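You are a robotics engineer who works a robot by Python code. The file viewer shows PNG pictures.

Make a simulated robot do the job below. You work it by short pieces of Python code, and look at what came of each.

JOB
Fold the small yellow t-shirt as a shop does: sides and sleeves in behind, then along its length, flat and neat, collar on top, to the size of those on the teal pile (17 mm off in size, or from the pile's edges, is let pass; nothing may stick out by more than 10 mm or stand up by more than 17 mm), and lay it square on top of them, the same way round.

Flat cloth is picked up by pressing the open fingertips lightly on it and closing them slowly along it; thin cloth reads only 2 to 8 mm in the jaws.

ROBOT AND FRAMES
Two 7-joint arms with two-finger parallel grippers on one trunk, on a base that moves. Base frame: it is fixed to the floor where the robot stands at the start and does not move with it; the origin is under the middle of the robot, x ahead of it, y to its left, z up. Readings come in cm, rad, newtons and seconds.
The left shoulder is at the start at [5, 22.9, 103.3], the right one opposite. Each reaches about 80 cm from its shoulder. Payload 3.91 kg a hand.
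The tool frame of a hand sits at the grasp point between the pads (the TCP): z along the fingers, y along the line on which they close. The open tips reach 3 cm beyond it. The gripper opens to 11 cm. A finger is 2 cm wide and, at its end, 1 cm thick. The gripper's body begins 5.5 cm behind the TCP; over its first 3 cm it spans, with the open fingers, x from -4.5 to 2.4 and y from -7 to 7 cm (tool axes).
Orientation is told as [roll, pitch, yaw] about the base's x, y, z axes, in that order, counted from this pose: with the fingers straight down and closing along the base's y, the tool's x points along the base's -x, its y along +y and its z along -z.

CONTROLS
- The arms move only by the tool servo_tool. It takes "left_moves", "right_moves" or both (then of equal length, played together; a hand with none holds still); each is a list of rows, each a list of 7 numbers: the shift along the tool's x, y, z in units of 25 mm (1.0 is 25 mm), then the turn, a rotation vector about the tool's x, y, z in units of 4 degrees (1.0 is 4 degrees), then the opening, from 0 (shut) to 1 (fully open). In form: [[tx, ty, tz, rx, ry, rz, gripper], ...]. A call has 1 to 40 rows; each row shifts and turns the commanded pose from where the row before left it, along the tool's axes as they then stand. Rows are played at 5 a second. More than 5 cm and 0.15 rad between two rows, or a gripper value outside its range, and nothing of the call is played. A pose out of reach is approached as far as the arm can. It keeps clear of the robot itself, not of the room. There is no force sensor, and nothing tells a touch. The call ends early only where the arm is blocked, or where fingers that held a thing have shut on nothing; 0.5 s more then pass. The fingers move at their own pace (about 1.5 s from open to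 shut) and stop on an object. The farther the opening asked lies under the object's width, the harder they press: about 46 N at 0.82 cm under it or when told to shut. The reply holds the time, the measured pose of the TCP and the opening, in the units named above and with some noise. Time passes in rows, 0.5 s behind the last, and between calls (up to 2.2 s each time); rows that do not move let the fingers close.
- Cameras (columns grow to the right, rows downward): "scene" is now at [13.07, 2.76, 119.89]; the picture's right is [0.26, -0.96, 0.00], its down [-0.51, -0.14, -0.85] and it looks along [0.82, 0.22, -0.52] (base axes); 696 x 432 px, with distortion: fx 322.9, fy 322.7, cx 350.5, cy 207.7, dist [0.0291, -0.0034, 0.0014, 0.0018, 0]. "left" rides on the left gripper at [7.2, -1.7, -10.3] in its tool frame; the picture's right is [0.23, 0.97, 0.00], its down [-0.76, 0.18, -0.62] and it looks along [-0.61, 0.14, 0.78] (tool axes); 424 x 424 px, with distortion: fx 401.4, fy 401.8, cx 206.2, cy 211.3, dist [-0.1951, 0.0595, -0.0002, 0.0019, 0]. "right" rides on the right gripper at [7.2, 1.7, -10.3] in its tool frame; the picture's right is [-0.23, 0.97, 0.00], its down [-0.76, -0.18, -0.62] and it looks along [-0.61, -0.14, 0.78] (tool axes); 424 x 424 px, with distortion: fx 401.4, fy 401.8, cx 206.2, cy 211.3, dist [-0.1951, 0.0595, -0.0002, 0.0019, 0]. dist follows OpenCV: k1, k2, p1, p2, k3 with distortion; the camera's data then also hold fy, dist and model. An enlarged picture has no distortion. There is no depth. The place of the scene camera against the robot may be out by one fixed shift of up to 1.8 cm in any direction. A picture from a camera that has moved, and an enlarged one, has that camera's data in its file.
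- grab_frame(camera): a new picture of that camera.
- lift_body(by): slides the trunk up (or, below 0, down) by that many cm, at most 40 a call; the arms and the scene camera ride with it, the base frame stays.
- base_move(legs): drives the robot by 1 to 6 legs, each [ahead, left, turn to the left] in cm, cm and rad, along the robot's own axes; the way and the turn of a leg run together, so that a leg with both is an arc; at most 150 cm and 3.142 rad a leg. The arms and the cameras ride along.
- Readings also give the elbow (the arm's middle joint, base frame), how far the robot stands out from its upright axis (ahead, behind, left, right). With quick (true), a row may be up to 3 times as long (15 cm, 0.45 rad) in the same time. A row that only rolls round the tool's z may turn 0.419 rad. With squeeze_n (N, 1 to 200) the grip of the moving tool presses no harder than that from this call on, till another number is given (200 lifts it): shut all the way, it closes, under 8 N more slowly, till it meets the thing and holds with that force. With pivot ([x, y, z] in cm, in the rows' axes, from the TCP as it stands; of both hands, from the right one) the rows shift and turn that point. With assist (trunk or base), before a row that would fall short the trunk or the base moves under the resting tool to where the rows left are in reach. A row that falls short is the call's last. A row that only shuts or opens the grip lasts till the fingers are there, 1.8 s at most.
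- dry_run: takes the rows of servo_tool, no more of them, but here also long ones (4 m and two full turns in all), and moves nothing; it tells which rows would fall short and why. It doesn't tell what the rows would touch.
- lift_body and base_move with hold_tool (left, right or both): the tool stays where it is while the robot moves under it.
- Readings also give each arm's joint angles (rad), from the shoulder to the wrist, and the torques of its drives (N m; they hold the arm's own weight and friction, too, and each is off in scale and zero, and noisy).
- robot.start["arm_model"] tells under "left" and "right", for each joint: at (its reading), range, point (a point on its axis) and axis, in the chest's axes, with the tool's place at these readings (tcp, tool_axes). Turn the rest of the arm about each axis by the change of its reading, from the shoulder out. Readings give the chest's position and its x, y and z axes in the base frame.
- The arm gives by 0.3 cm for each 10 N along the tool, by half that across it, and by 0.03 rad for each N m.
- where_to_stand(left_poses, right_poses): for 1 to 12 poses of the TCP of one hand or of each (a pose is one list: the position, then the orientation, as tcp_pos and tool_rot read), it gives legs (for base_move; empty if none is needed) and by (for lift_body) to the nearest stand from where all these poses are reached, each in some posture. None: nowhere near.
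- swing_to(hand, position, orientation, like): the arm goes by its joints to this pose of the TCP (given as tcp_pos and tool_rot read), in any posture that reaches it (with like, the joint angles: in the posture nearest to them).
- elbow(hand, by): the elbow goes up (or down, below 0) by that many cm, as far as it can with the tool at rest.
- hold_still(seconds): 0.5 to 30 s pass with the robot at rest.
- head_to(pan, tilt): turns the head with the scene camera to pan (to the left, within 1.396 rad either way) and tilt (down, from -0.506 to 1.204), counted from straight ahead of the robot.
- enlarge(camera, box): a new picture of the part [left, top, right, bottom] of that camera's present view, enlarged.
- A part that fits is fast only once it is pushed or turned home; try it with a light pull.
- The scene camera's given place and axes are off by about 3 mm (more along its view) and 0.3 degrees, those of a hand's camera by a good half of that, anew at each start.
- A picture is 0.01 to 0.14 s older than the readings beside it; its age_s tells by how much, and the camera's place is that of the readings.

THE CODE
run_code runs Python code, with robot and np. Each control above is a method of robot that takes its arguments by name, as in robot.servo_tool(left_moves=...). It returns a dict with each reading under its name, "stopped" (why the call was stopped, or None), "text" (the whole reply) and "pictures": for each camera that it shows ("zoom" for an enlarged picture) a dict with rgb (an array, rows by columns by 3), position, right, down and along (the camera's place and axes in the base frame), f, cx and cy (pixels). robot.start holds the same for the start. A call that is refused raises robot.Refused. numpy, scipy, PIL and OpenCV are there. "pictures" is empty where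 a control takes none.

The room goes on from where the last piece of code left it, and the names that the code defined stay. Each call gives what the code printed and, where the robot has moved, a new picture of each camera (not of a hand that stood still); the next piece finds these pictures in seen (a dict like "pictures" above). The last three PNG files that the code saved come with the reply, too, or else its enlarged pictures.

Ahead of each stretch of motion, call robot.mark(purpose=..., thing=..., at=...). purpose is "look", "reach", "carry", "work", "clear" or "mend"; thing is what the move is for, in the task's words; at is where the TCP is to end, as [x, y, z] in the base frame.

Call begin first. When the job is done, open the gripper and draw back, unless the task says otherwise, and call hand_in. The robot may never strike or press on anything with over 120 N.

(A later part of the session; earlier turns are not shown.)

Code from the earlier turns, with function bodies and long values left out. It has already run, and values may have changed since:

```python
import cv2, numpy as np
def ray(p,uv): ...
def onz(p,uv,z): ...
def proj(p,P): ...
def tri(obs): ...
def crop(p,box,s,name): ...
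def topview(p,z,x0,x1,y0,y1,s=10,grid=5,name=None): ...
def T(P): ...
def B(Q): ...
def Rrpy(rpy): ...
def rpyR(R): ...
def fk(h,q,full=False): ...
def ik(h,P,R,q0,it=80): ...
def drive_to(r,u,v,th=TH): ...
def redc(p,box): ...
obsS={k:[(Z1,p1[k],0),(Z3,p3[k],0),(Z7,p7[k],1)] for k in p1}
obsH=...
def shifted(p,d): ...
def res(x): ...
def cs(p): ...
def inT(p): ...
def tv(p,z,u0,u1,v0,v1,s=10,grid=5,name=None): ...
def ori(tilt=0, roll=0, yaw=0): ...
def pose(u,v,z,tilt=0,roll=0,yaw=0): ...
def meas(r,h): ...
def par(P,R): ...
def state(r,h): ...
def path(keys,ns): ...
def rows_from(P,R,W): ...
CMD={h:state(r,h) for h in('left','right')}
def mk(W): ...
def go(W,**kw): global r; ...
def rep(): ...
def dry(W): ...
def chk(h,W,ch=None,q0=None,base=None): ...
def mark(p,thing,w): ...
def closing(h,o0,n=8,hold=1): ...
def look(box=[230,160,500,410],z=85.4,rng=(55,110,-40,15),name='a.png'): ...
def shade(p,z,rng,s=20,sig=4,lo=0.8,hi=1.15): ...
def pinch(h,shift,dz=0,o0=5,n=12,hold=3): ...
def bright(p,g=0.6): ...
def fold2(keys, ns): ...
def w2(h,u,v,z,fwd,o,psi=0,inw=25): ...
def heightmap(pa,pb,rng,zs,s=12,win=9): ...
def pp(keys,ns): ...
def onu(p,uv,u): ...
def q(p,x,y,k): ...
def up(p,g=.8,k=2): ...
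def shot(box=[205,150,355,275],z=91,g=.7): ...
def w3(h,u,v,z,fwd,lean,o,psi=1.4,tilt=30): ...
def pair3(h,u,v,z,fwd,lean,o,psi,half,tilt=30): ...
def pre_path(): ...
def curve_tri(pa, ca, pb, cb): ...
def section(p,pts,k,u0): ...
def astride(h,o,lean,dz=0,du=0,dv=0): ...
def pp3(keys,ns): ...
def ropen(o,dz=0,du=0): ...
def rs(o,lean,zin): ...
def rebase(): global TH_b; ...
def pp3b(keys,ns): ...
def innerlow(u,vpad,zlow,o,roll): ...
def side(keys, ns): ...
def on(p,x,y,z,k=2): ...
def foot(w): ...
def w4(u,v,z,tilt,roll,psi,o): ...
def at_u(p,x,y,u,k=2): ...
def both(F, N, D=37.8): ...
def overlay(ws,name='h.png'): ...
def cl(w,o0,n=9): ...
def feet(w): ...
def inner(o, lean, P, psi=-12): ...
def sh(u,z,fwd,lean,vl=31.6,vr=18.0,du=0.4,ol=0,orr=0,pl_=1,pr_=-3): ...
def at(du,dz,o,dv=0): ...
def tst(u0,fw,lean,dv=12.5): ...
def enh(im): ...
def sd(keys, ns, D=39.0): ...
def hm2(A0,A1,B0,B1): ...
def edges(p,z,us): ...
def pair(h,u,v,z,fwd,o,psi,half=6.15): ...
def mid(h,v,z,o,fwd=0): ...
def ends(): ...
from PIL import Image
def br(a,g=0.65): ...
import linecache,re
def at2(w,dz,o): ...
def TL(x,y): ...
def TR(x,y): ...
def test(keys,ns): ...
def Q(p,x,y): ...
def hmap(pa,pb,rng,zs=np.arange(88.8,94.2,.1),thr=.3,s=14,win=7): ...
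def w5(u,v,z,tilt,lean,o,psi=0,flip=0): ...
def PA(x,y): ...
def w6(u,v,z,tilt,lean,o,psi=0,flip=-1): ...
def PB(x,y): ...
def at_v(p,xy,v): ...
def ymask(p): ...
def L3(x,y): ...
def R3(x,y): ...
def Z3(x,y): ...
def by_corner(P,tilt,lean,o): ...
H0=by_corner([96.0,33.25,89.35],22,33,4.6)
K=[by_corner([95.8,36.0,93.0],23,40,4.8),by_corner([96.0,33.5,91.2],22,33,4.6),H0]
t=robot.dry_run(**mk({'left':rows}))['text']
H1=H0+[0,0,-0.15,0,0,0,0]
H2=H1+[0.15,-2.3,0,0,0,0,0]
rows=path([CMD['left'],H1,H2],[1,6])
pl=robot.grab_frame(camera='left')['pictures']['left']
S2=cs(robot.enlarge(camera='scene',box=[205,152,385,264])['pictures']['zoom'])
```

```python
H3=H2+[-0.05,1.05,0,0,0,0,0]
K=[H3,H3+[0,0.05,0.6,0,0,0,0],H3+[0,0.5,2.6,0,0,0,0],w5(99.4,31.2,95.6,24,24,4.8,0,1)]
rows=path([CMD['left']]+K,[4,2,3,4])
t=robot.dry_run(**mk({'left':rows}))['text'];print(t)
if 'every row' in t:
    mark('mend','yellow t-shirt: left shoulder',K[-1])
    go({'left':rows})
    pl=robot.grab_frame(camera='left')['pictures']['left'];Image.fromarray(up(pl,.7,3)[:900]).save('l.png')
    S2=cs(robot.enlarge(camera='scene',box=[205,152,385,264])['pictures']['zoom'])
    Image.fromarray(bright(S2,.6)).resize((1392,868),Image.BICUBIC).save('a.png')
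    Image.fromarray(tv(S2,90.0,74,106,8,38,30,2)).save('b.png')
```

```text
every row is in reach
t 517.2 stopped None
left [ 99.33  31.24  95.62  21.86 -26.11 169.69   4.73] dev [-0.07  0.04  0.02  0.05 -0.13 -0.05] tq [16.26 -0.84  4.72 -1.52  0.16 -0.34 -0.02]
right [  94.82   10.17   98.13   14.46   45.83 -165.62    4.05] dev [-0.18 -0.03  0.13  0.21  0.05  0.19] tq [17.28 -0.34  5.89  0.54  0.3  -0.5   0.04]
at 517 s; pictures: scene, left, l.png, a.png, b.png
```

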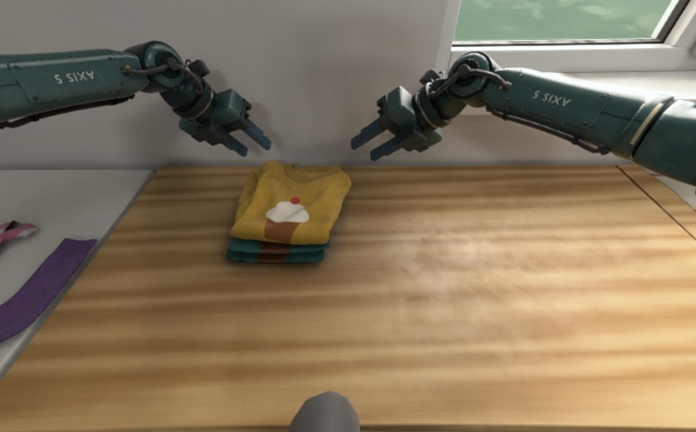

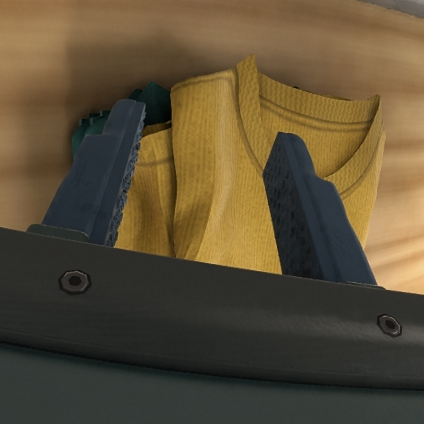

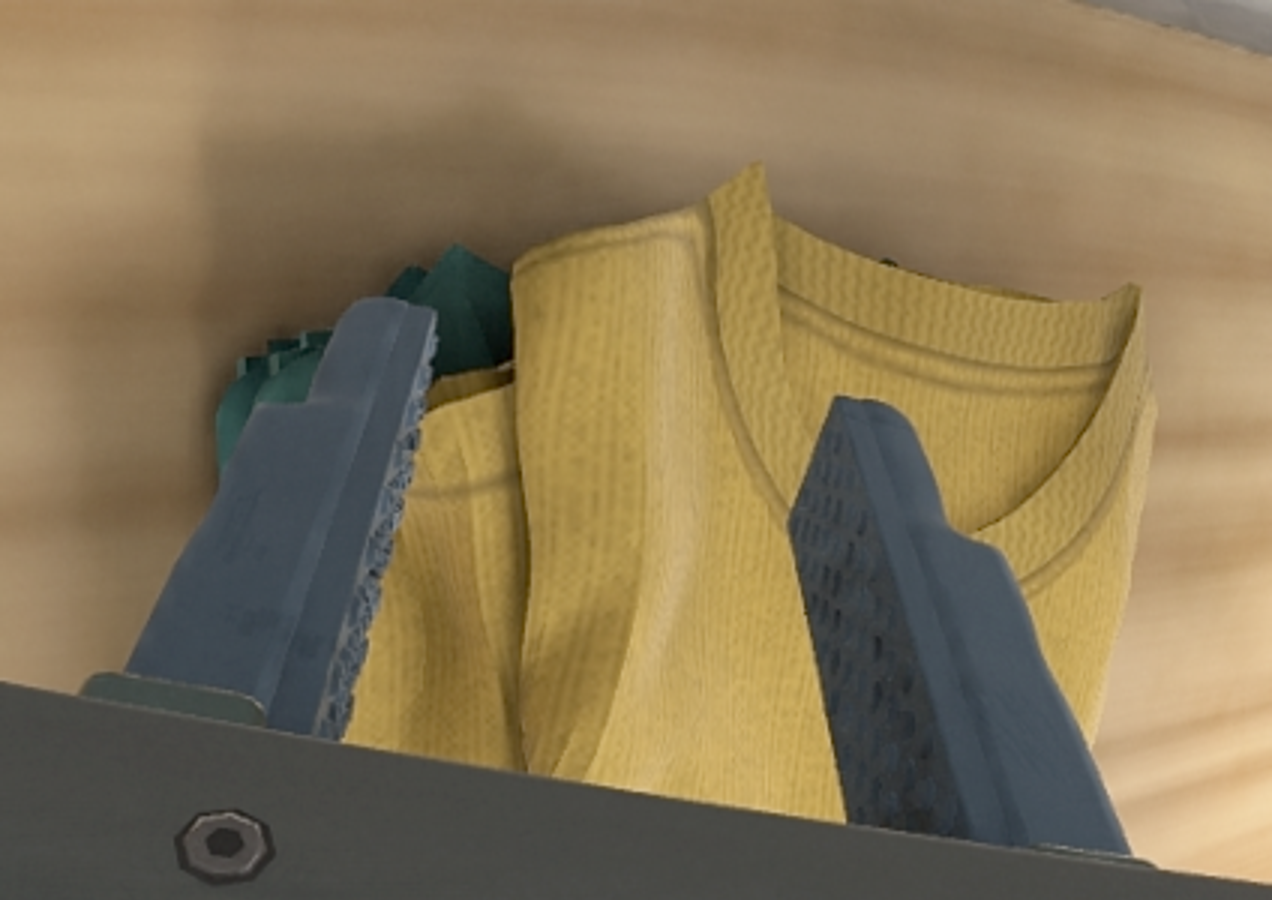

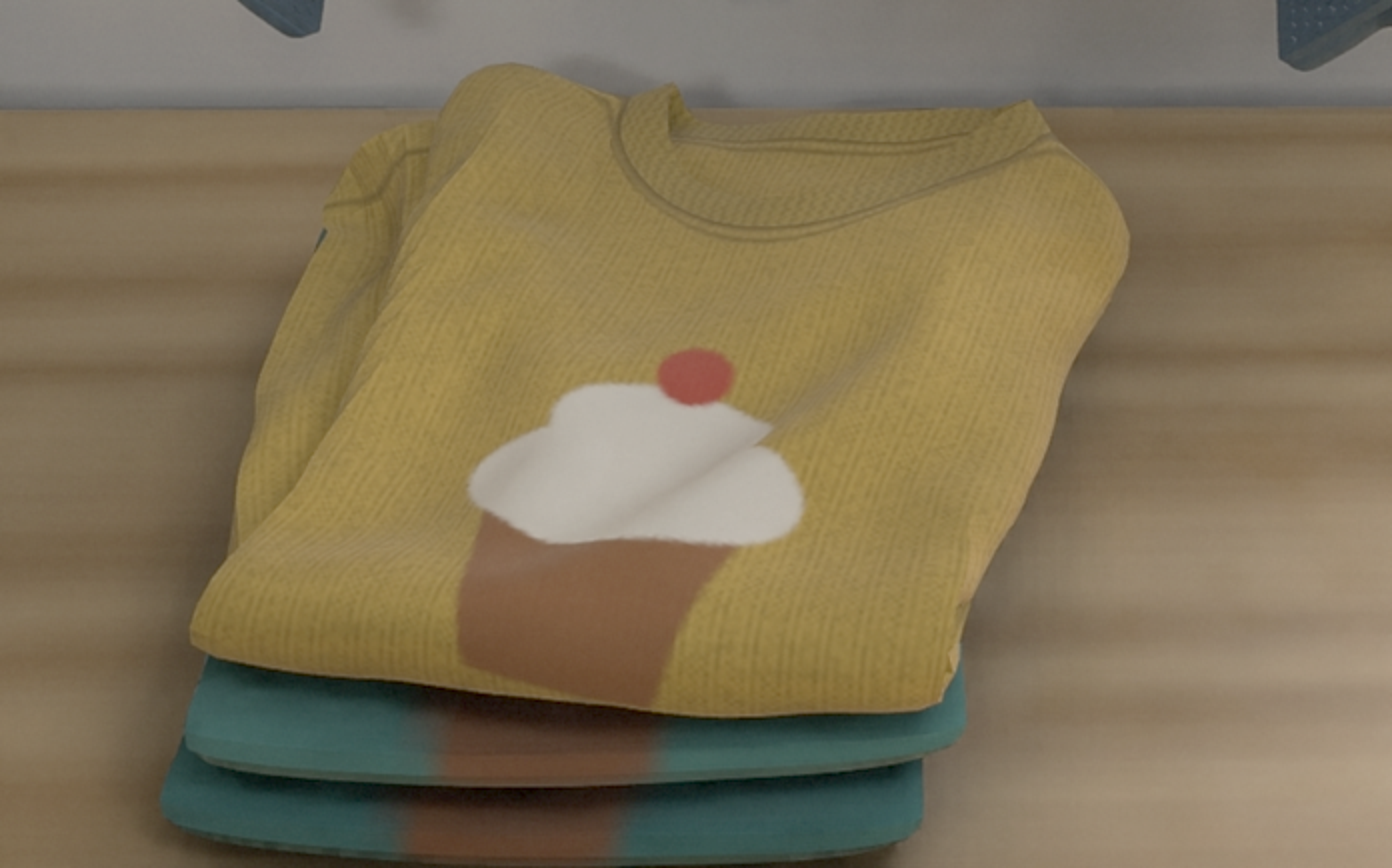

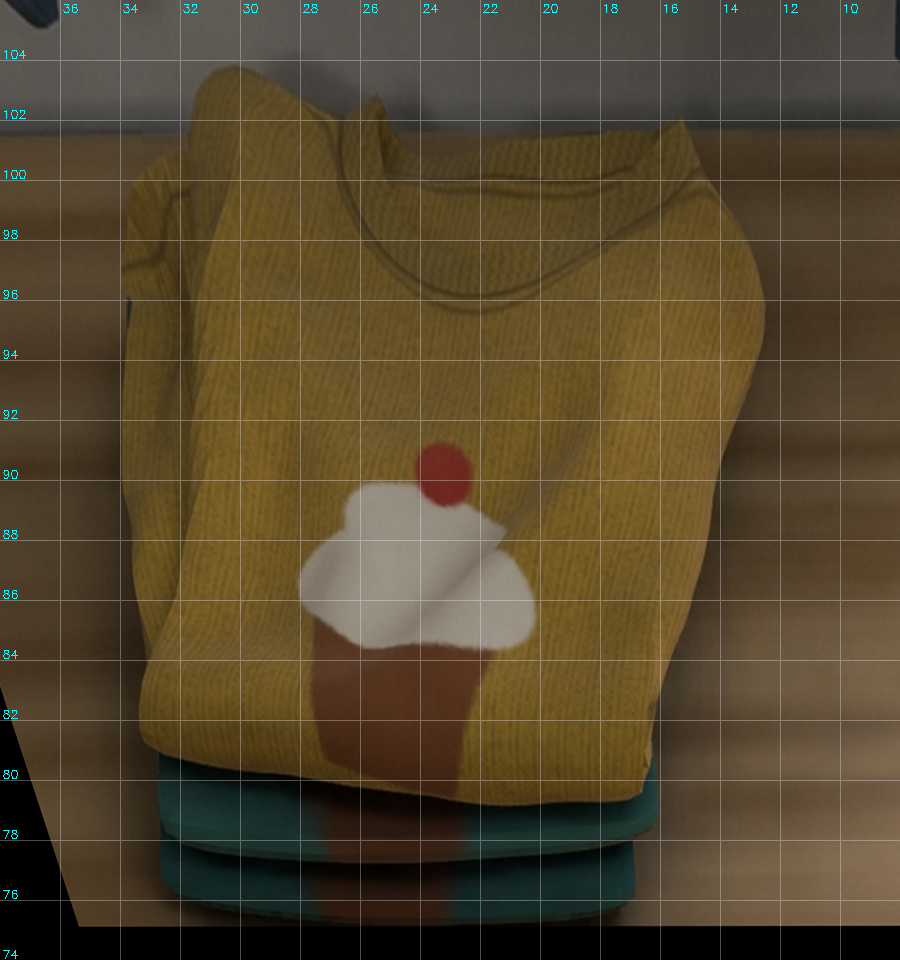

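```python
pA=pl
F=[('L collar tip',[PA(760,163),Q(S2,673,84)]),('L collar seam',[PA(706,198),Q(S2,628,98)]),('L shoulder top',[PA(590,225),Q(S2,510,64)]),('L shoulder out',[PA(514,264),Q(S2,447,100)]),('hem top',[PA(500,388),Q(S2,420,122)]),('hem seam',[PA(465,490),Q(S2,410,152)]),('R collar tip',[PA(1136,285),Q(S2,1030,100)])]
for n,obs in F:
    X,e=tri(obs);print(n,np.round(T(X),1),np.round(e,1))
print([np.round(T(onz(pA,PA(512,366)[1],z)[0]),1).tolist() for z in (89.3,90,91)])
print([np.round(T(onz(pA,PA(514,264)[1],z)[0]),1).tolist() for z in (90,90.5,91)])
```

```text
L collar tip [103.5  25.5  89.5] [0.8 0.8]
L collar seam [102.8  26.7  89.6] [1.2 1.2]
L shoulder top [102.1  29.7  91.1] [0.4 0.4]
L shoulder out [101.3  31.1  90.7] [7.  6.2]
hem top [99.4 31.4 91.2] [5.5 4.9]
hem seam [97.9 31.7 91.1] [0.8 0.6]
R collar tip [102.   15.3  90. ] [0.2 0.2]
[[99.7, 30.2, 89.3], [99.7, 30.5, 90.0], [99.8, 30.9, 91.0]]
[[101.4, 30.5, 90.0], [101.4, 30.7, 90.5], [101.4, 30.9, 91.0]]
at 517 s; pictures: none, as the robot has not moved
```

```python
G0=w5(101.55,29.4,89.85,23,6,4.5,0,1);G1=w5(101.6,30.3,89.9,23,8,0,0,1)
pre=w5(100.9,29.7,92.4,23,9,4.5,0,1)
a=path([CMD['left'],pre,G0],[4,3])
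b=[]
for f,o in((.17,3.8),(.34,3.1),(.5,2.4),(.67,1.8),(.84,1.3),(1,0),(1,0),(1,0)):
    w=G0+(G1-G0)*f;w[6]=o;b.append(w)
rows=np.vstack([a,b])
print(np.round(feet(G0),1))
t=robot.dry_run(**mk({'left':rows}))['text'];print(t)
if 'every row' in t:
    mark('mend','yellow t-shirt: pinch the left shoulder',G1)
    go({'left':rows},squeeze_n=20)
    S2=cs(robot.enlarge(camera='scene',box=[225,145,325,207])['pictures']['zoom'])
    Image.fromarray(bright(S2,.6)).resize((1392,868),Image.BICUBIC).save('a.png')
    pl=robot.grab_frame(camera='left')['pictures']['left'];Image.fromarray(up(pl,.7,3)[:900]).save('l.png')
```

```text
[[100.7  31.6  89.2]
 [102.6  31.6  90. ]
 [102.6  32.6  89.9]
 [100.8  32.6  89.1]
 [100.5  27.2  89.7]
 [102.4  27.2  90.5]
 [102.3  26.2  90.6]
 [100.5  26.2  89.8]]
every row is in reach
t 520.7 stopped None
left [101.48  30.29  89.85  22.7   -8.6  176.75   0.48] dev [-0.12 -0.01 -0.05 -0.06  0.08  0.13] tq [17.39  0.55  3.26 -2.66 -0.11 -0.27  0.07]
right [  94.83   10.15   98.12   14.46   45.83 -165.62    4.05] dev [-0.17 -0.05  0.12  0.21  0.05  0.19] tq [17.51 -0.57  5.84  0.81  0.31 -0.52  0.04]
at 521 s; pictures: scene, left, a.png, l.png
```

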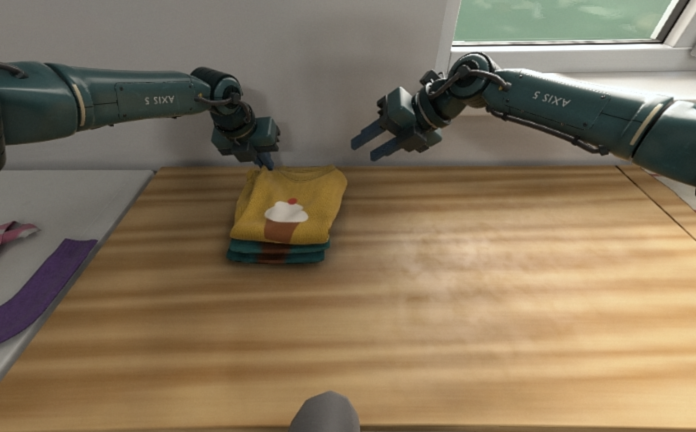

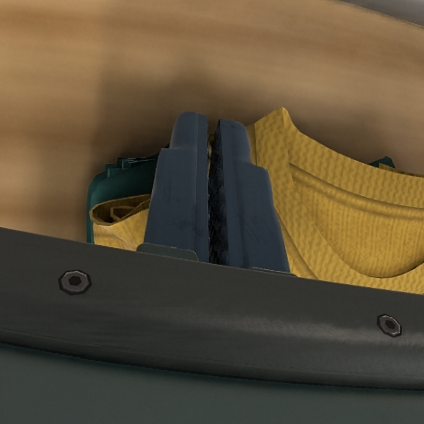

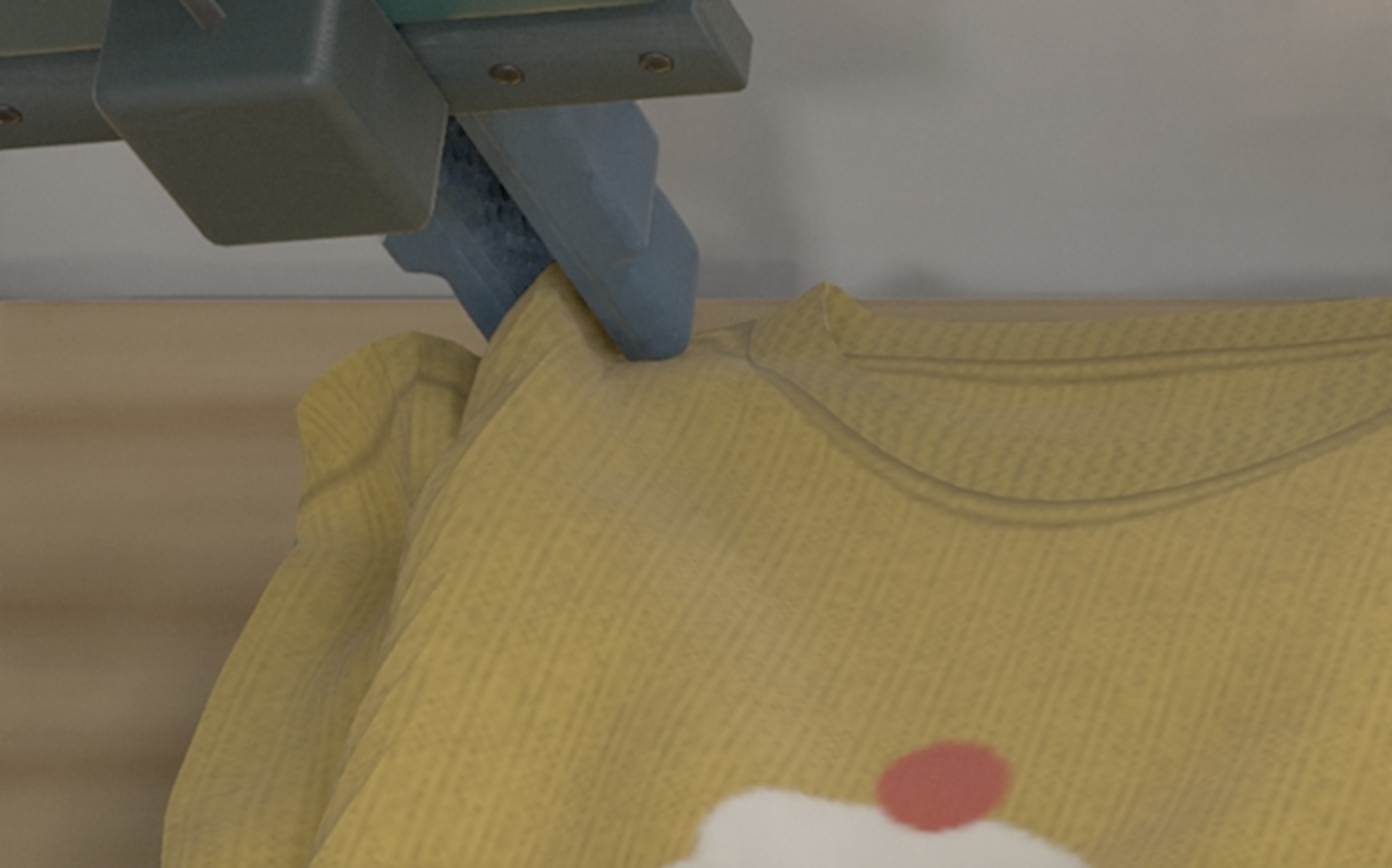

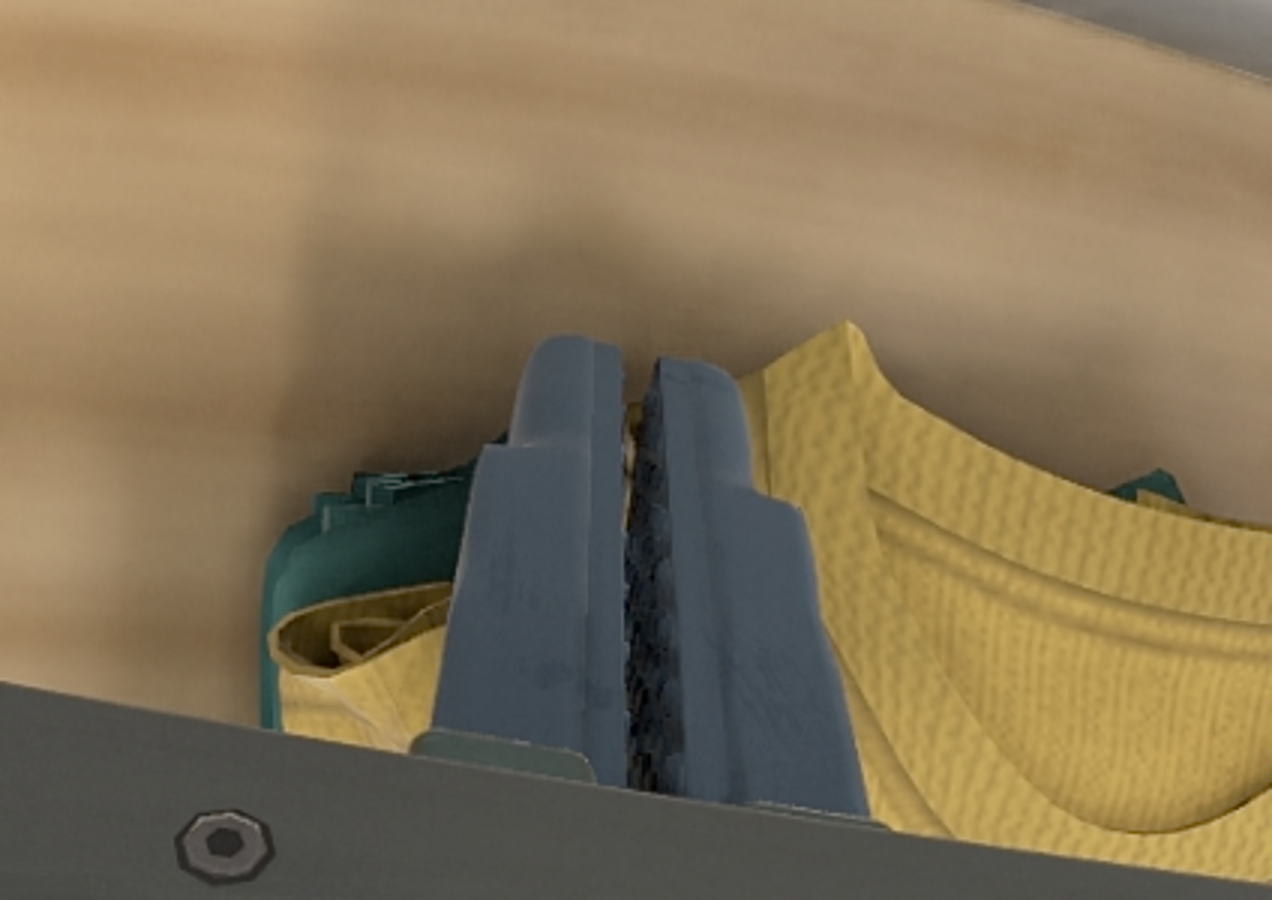

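```python
K=[w5(101.45,30.45,91.3,23,14,0,0,1),w5(100.6,31.5,92.5,24,30,0,0,1),w5(99.6,32.7,92.45,25,45,0,0,1)]
rows=path([CMD['left']]+K,[3,4,4])
t=robot.dry_run(**mk({'left':rows}))['text'];print(t)
if 'every row' in t:
    mark('mend','yellow t-shirt: square the top half by its left shoulder',rows[-1])
    go({'left':rows})
    S1=cs(robot.enlarge(camera='scene',box=[205,152,385,264])['pictures']['zoom'])
    Image.fromarray(bright(S1,.6)).resize((1392,868),Image.BICUBIC).save('a.png')
    Image.fromarray(tv(S1,90.5,74,106,8,38,30,2)).save('b.png')
    zr=robot.enlarge(camera='right',box=[40,0,320,280])['pictures']['zoom'];Image.fromarray(up(zr,.8,3)).save('r.png')
```

```text
every row is in reach
t 523.8 stopped None
left [ 99.45  32.75  92.39  17.3  -47.84 161.94   0.34] dev [-0.15  0.05 -0.06 -0.09 -0.03  0.19] tq [16.79  0.28  3.67  0.08  0.71 -0.12  0.01]
right [  94.83   10.16   98.12   14.46   45.83 -165.62    4.05] dev [-0.17 -0.04  0.12  0.21  0.05  0.19] tq [17.4  -0.7   5.73  0.68  0.3  -0.51  0.04]
at 525 s; pictures: scene, left, a.png, b.png, r.png
```

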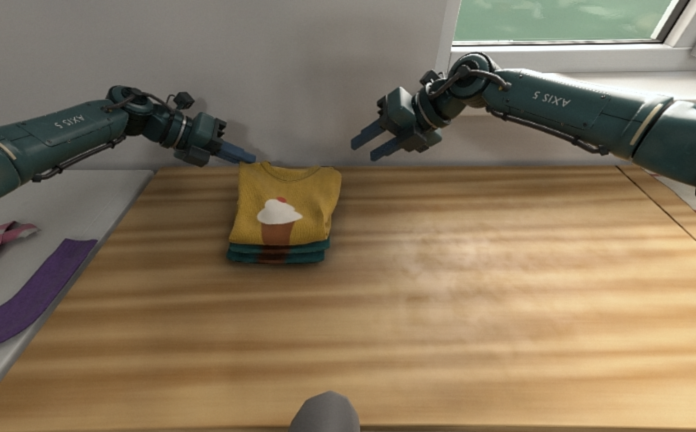

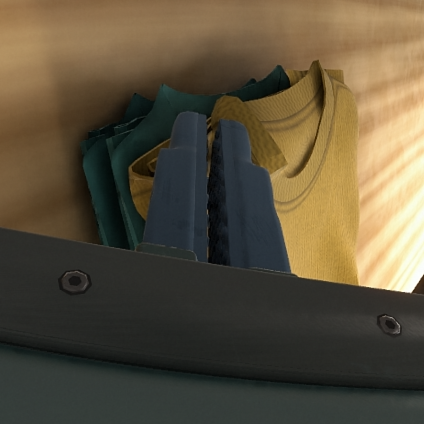

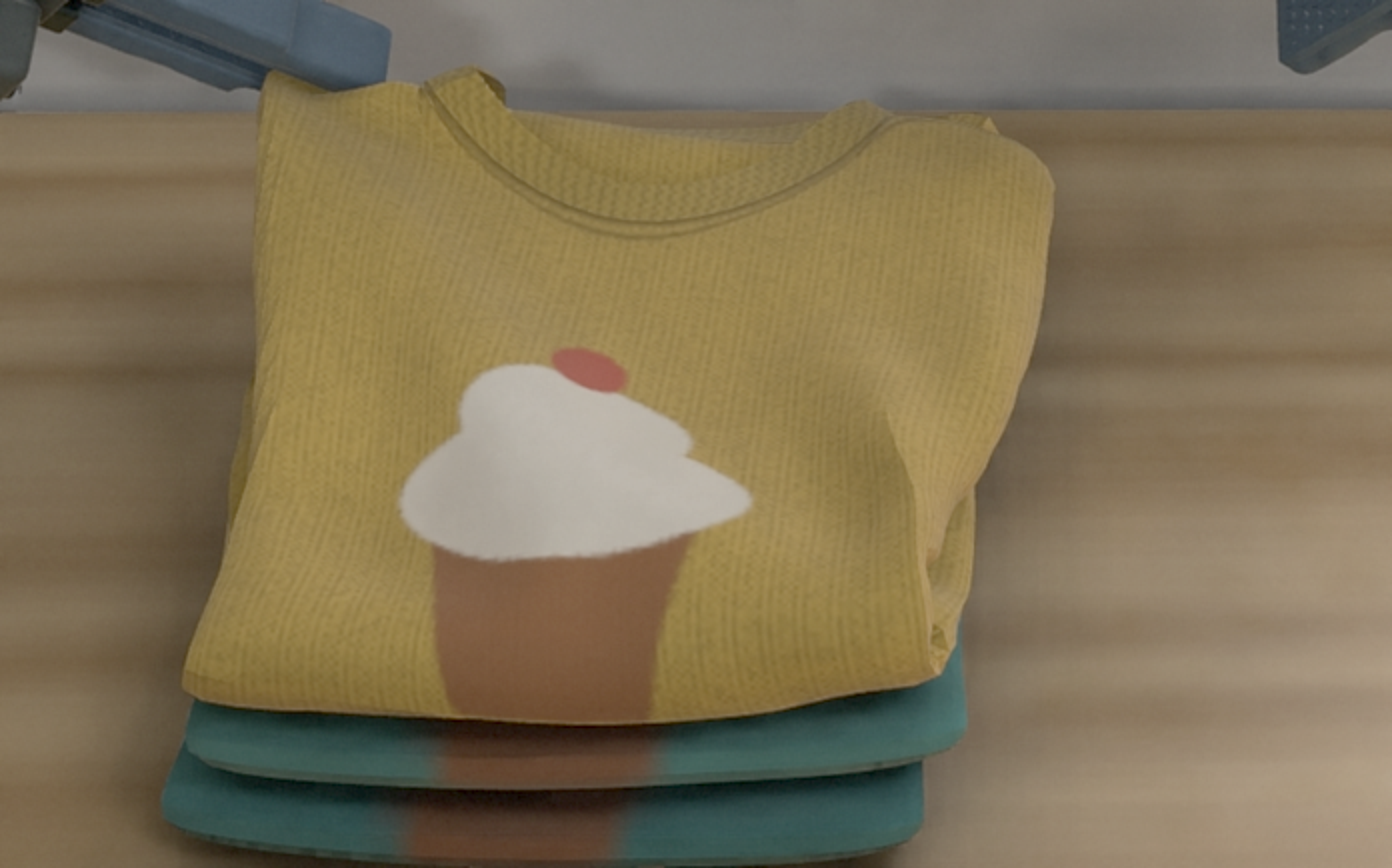

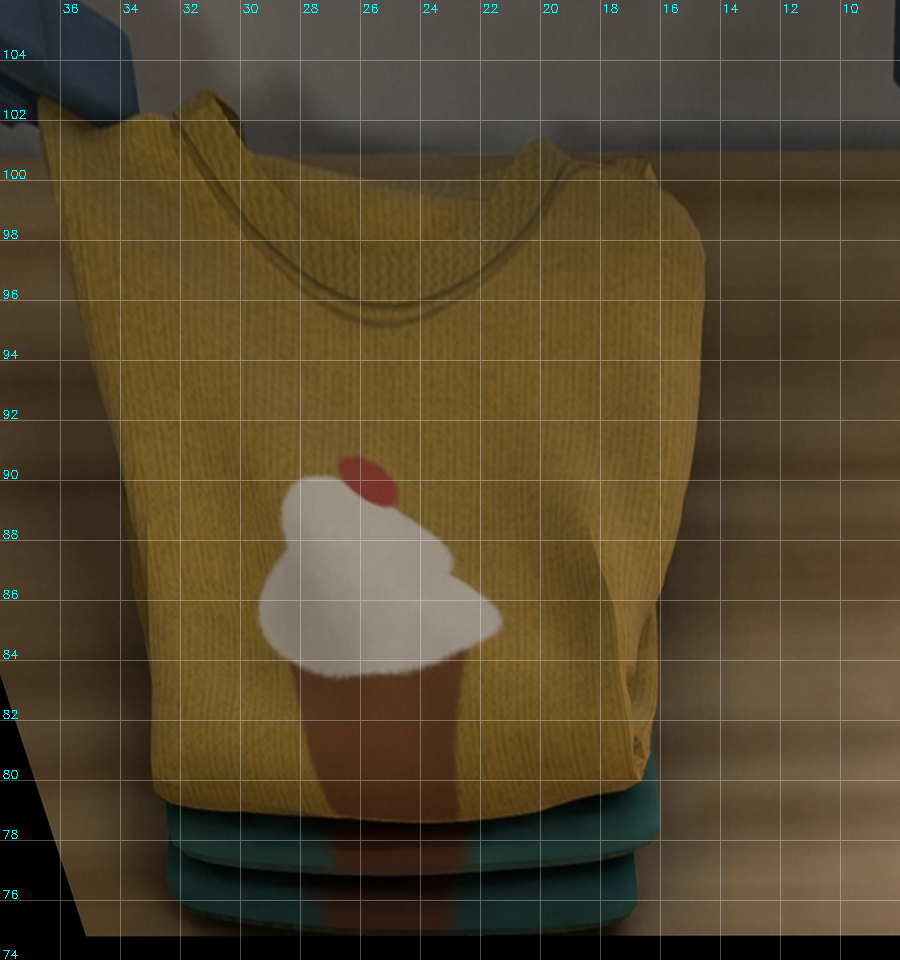

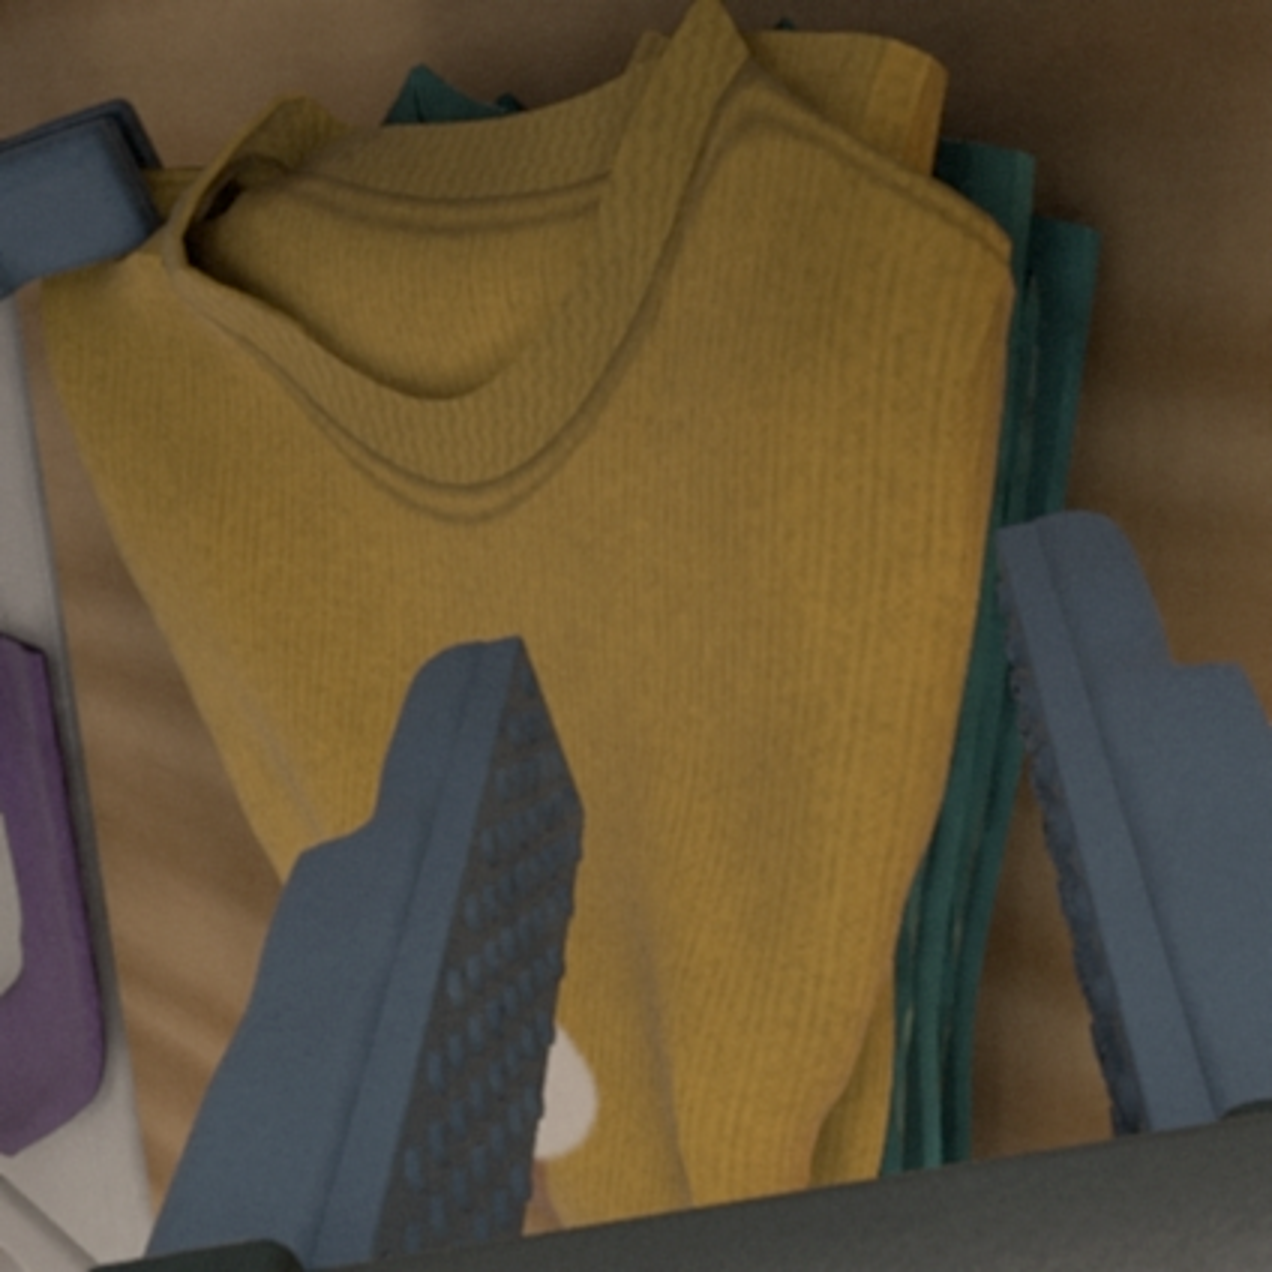

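```python
zl=robot.enlarge(camera='left',box=[190,40,424,274])['pictures']['zoom']
Image.fromarray(up(zl,.7,2)).save('l.png')
F=[('R collar tip',[Q(S1,862,100),R3(708,0)]),('R collar seam',[Q(S1,893,116),R3(750,55)]),('R shoulder mid',[Q(S1,985,128),R3(875,155)]),('R shoulder out',[Q(S1,1054,182),R3(1012,255)]),('L collar tip',[Q(S1,478,68),R3(295,97)]),('L collar seam',[Q(S1,424,84),R3(190,190)]),('L crest',[Q(S1,272,72),R3(40,283)]),('neck',[Q(S1,650,230),R3(465,503)]),('hem R',[Q(S1,990,116),R3(895,40)]),('cream R',[Q(S1,752,498),R3(597,1105)])]
for n,obs in F:
    X,e=tri(obs);print(n,np.round(T(X),1),np.round(e,1))
for a in [(1054,190),(1040,300),(1010,410),(975,485),(930,560)]: print(a,[np.round(on(S1,*a,z),1).tolist() for z in(89.5,90.5)])
for a in [(1012,290),(995,500),(960,740),(900,930),(830,1120)]: print(a,[np.round(at_v(zr,R3(*a)[1],v),1).tolist() for v in(14.5,15.5,16.5)])
```

```text
R collar tip [101.7  19.9  90.1] [2.8 3.6]
R collar seam [101.   19.   90.1] [2.4 3.1]
R shoulder mid [99.7 16.3 90.6] [4.2 5.7]
R shoulder out [98.5 14.4 89.7] [2.4 3.2]
L collar tip [100.9  30.1  91.3] [10.5 11.3]
L collar seam [99.2 31.2 92.4] [2.  1.9]
L crest [97.5 34.5 94. ] [1.1 0.9]
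neck [94.3 24.7 91.3] [2.3 2.2]
hem R [101.   16.3  90.1] [2.2 3. ]
cream R [84.1 20.9 91.7] [2.6 2. ]
(1054, 190) [[98.6, 14.5, 89.5], [97.3, 14.5, 90.5]]
(1040, 300) [[93.9, 14.8, 89.5], [92.7, 14.8, 90.5]]
(1010, 410) [[89.6, 15.5, 89.5], [88.5, 15.4, 90.5]]
(975, 485) [[86.9, 16.2, 89.5], [85.9, 16.1, 90.5]]
(930, 560) [[84.4, 17.1, 89.5], [83.4, 17.0, 90.5]]
(1012, 290) [[98.0, 14.5, 89.4], [98.0, 15.5, 88.1], [97.9, 16.5, 86.8]]
(995, 500) [[95.3, 14.5, 89.4], [95.1, 15.5, 88.1], [94.9, 16.5, 86.8]]
(960, 740) [[92.0, 14.5, 89.8], [91.5, 15.5, 88.6], [91.1, 16.5, 87.3]]
(900, 930) [[89.3, 14.5, 90.9], [88.6, 15.5, 89.7], [88.0, 16.5, 88.6]]
(830, 1120) [[86.6, 14.5, 92.3], [85.8, 15.5, 91.2], [84.9, 16.5, 90.1]]
at 525 s; pictures: l.png
```

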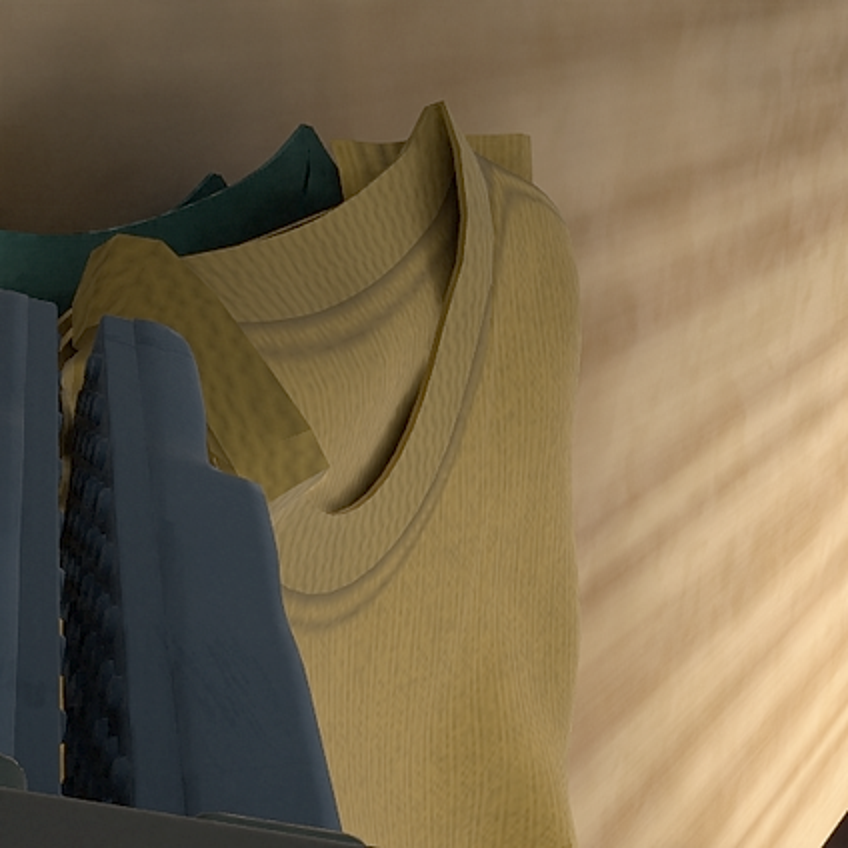

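```python
G0=w6(97.6,16.35,90.0,20,48,3.4);G1=w6(97.7,15.6,90.55,20,48,0)
pre=w6(96.9,13.6,92.3,20,48,3.4)
a=path([CMD['right'],pre,G0],[4,4])
b=[]
for f,o in((.2,2.8),(.4,2.2),(.6,1.7),(.8,1.3),(1,0),(1,0),(1,0),(1,0)):
    w=G0+(G1-G0)*f;w[6]=o;b.append(w)
rows=np.vstack([a,b])
print(np.round(feet(G0),1))
for w in a[3:]: print(np.round(feet(w)[4:6],1).tolist())
t=robot.dry_run(**mk({'right':rows}))['text'];print(t)
if 'every row' in t:
    mark('mend','yellow t-shirt: pinch the right shoulder',G1)
    go({'right':rows},squeeze_n=20)
    S3=cs(robot.enlarge(camera='scene',box=[280,150,370,206])['pictures']['zoom'])
    Image.fromarray(bright(S3,.6)).resize((1392,868),Image.BICUBIC).save('a.png')
    zb=robot.enlarge(camera='right',box=[110,30,330,250])['pictures']['zoom']
    Image.fromarray(up(zb,.8,2)).save('r.png')
```

```text
[[96.2 17.5 90.8]
 [98.1 17.5 91.5]
 [97.9 18.2 92.2]
 [96.  18.2 91.5]
 [97.1 15.2 88.5]
 [99.  15.2 89.2]
 [99.2 14.5 88.5]
 [97.3 14.5 87.8]]
[[96.4, 12.5, 90.8], [98.3, 12.5, 91.5]]
[[96.6, 13.3, 90.0], [98.5, 13.3, 90.6]]
[[96.9, 14.2, 89.2], [98.7, 14.2, 89.9]]
[[97.0, 14.9, 88.7], [98.9, 14.9, 89.4]]
[[97.1, 15.2, 88.5], [99.0, 15.2, 89.2]]
every row is in reach
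t 528.6 stopped None
left [ 99.45  32.7   92.38  17.25 -47.75 161.89   0.34] dev [-0.15  0.   -0.07 -0.14  0.06  0.14] tq [16.95  1.23  3.87 -0.16  0.64 -0.09  0.02]
right [  97.53   15.62   90.7    13.24   50.08 -164.72    0.44] dev [-0.17  0.02  0.15  0.01  0.31  0.14] tq [17.4   0.02  3.97  1.3   0.24 -0.32 -0.02]
at 529 s; pictures: scene, right, a.png, r.png
```

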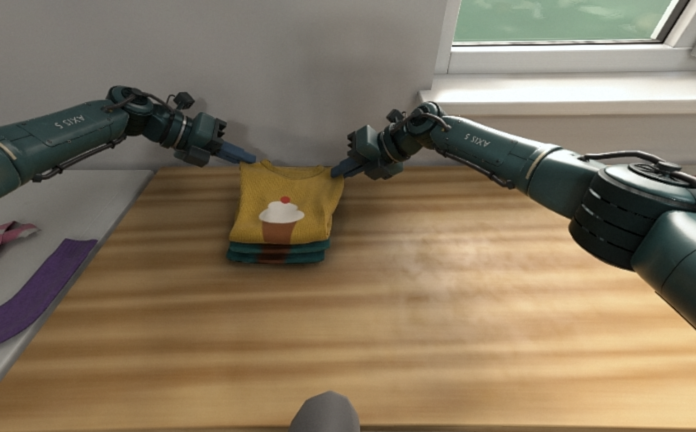

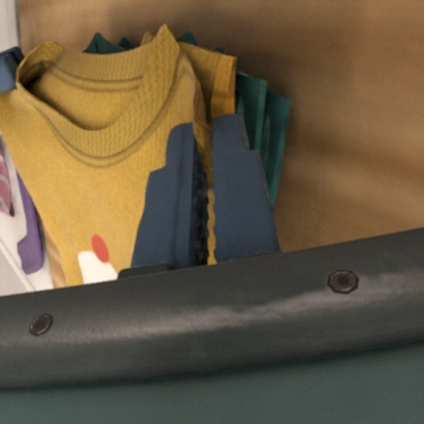

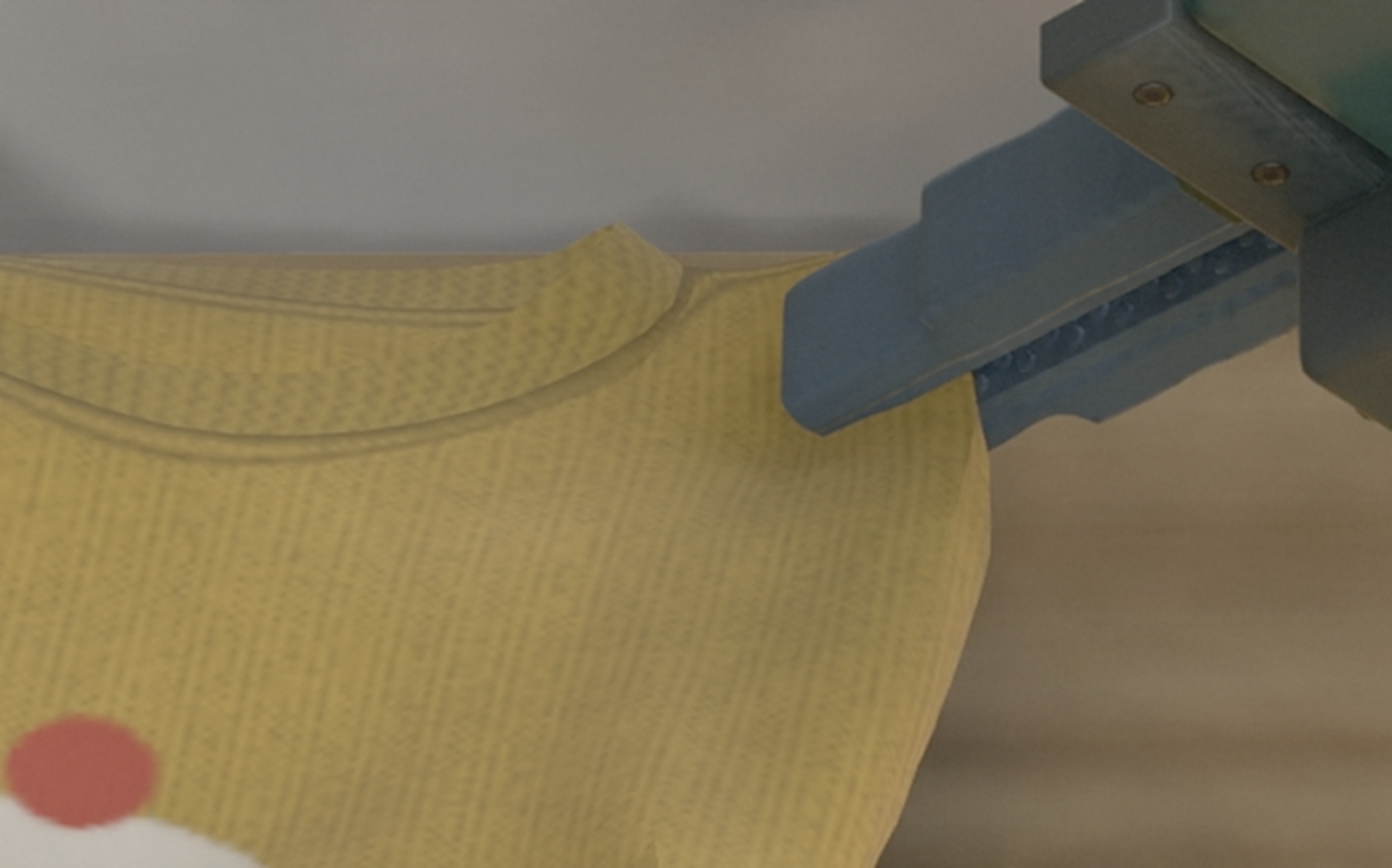

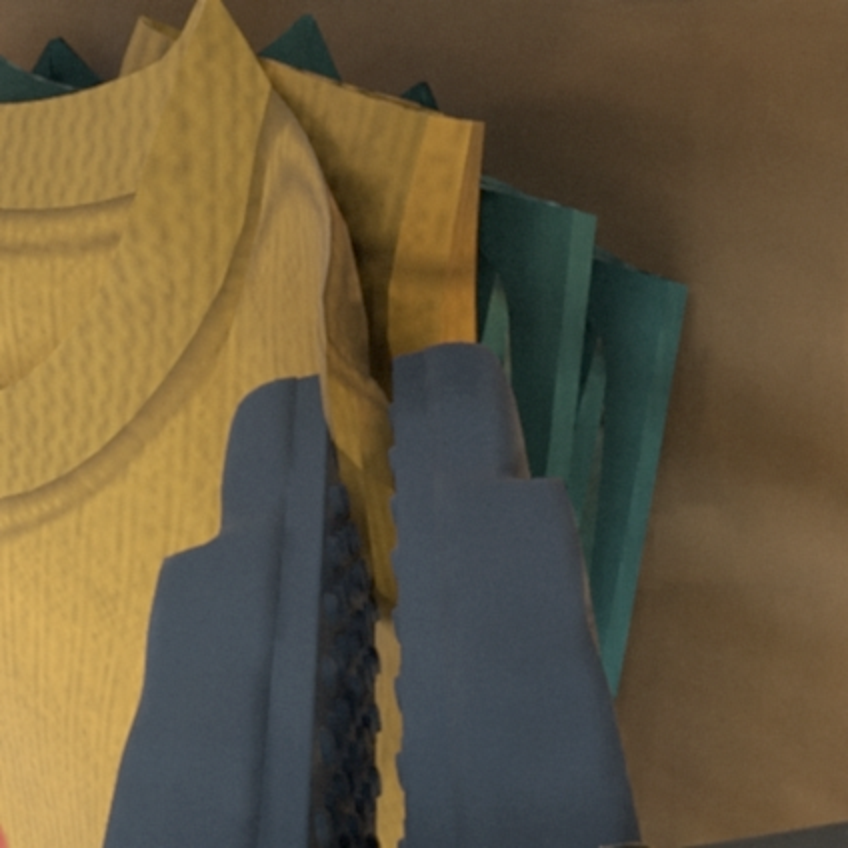

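```python
import linecache
S3=cs(robot.enlarge(camera='scene',box=[280,150,370,206])['pictures']['zoom'])
Image.fromarray(bright(S3,.6)).resize((1392,868),Image.BICUBIC).save('a.png')
zr=robot.enlarge(camera='right',box=[0,0,424,424])['pictures']['zoom']
Image.fromarray(up(zr,.8,2)).save('r.png')
zl=robot.enlarge(camera='left',box=[0,0,424,424])['pictures']['zoom']
Image.fromarray(up(zl,.8,2)).save('l.png')
print(zr['rgb'].shape,S3['rgb'].shape)
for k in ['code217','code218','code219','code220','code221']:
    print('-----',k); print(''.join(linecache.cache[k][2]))
```

```text
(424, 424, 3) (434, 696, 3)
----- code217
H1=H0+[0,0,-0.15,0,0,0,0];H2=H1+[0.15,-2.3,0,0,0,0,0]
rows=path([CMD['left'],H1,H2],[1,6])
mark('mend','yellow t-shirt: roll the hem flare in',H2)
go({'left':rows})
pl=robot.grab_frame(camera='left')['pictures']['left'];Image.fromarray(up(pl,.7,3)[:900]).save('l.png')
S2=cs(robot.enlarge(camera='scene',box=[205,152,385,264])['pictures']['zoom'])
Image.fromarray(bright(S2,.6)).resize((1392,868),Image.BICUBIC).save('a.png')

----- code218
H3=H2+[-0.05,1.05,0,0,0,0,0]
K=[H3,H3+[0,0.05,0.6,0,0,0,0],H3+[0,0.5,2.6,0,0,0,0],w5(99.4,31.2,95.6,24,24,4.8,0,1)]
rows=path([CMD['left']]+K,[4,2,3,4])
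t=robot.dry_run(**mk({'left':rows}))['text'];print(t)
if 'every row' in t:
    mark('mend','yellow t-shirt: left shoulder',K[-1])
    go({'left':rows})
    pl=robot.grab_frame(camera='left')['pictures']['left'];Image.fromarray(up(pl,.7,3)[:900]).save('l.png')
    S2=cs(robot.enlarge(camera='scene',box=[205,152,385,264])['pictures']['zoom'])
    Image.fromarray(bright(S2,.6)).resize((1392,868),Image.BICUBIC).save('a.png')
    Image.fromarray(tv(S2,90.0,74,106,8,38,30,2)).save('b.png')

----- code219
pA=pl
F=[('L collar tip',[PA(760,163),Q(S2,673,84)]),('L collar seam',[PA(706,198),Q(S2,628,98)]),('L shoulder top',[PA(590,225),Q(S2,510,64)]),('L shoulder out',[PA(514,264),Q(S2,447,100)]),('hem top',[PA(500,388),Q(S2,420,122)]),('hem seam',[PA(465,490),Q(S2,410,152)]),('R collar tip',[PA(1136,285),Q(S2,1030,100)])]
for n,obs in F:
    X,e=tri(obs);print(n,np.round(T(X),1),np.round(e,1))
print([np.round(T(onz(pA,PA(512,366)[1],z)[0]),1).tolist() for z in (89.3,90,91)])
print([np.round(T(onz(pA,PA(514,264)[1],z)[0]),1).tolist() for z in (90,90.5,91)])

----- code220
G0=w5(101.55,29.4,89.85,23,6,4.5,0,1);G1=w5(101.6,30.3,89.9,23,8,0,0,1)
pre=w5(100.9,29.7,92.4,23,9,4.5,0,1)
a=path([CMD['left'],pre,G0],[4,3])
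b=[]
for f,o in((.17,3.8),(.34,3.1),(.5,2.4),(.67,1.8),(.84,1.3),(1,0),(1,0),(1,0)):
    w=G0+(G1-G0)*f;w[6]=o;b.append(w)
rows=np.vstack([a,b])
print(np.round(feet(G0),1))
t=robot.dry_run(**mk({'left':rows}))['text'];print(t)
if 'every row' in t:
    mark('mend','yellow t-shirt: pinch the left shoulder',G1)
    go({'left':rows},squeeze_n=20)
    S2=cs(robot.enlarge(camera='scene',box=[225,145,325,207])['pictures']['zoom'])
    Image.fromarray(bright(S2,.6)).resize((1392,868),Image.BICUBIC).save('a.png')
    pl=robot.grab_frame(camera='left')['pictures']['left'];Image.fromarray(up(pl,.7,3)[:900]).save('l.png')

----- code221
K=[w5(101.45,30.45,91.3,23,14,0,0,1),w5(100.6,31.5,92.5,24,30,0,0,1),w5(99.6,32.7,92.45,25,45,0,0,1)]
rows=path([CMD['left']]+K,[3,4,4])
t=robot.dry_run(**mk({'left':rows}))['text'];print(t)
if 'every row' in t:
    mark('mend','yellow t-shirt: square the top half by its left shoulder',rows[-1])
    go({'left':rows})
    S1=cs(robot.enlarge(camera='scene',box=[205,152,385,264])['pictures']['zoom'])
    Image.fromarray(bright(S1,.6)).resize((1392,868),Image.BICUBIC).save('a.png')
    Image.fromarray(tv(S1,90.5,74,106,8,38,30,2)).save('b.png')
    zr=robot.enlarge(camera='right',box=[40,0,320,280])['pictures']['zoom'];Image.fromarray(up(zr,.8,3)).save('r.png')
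at 529 s; pictures: a.png, r.png, l.png
```

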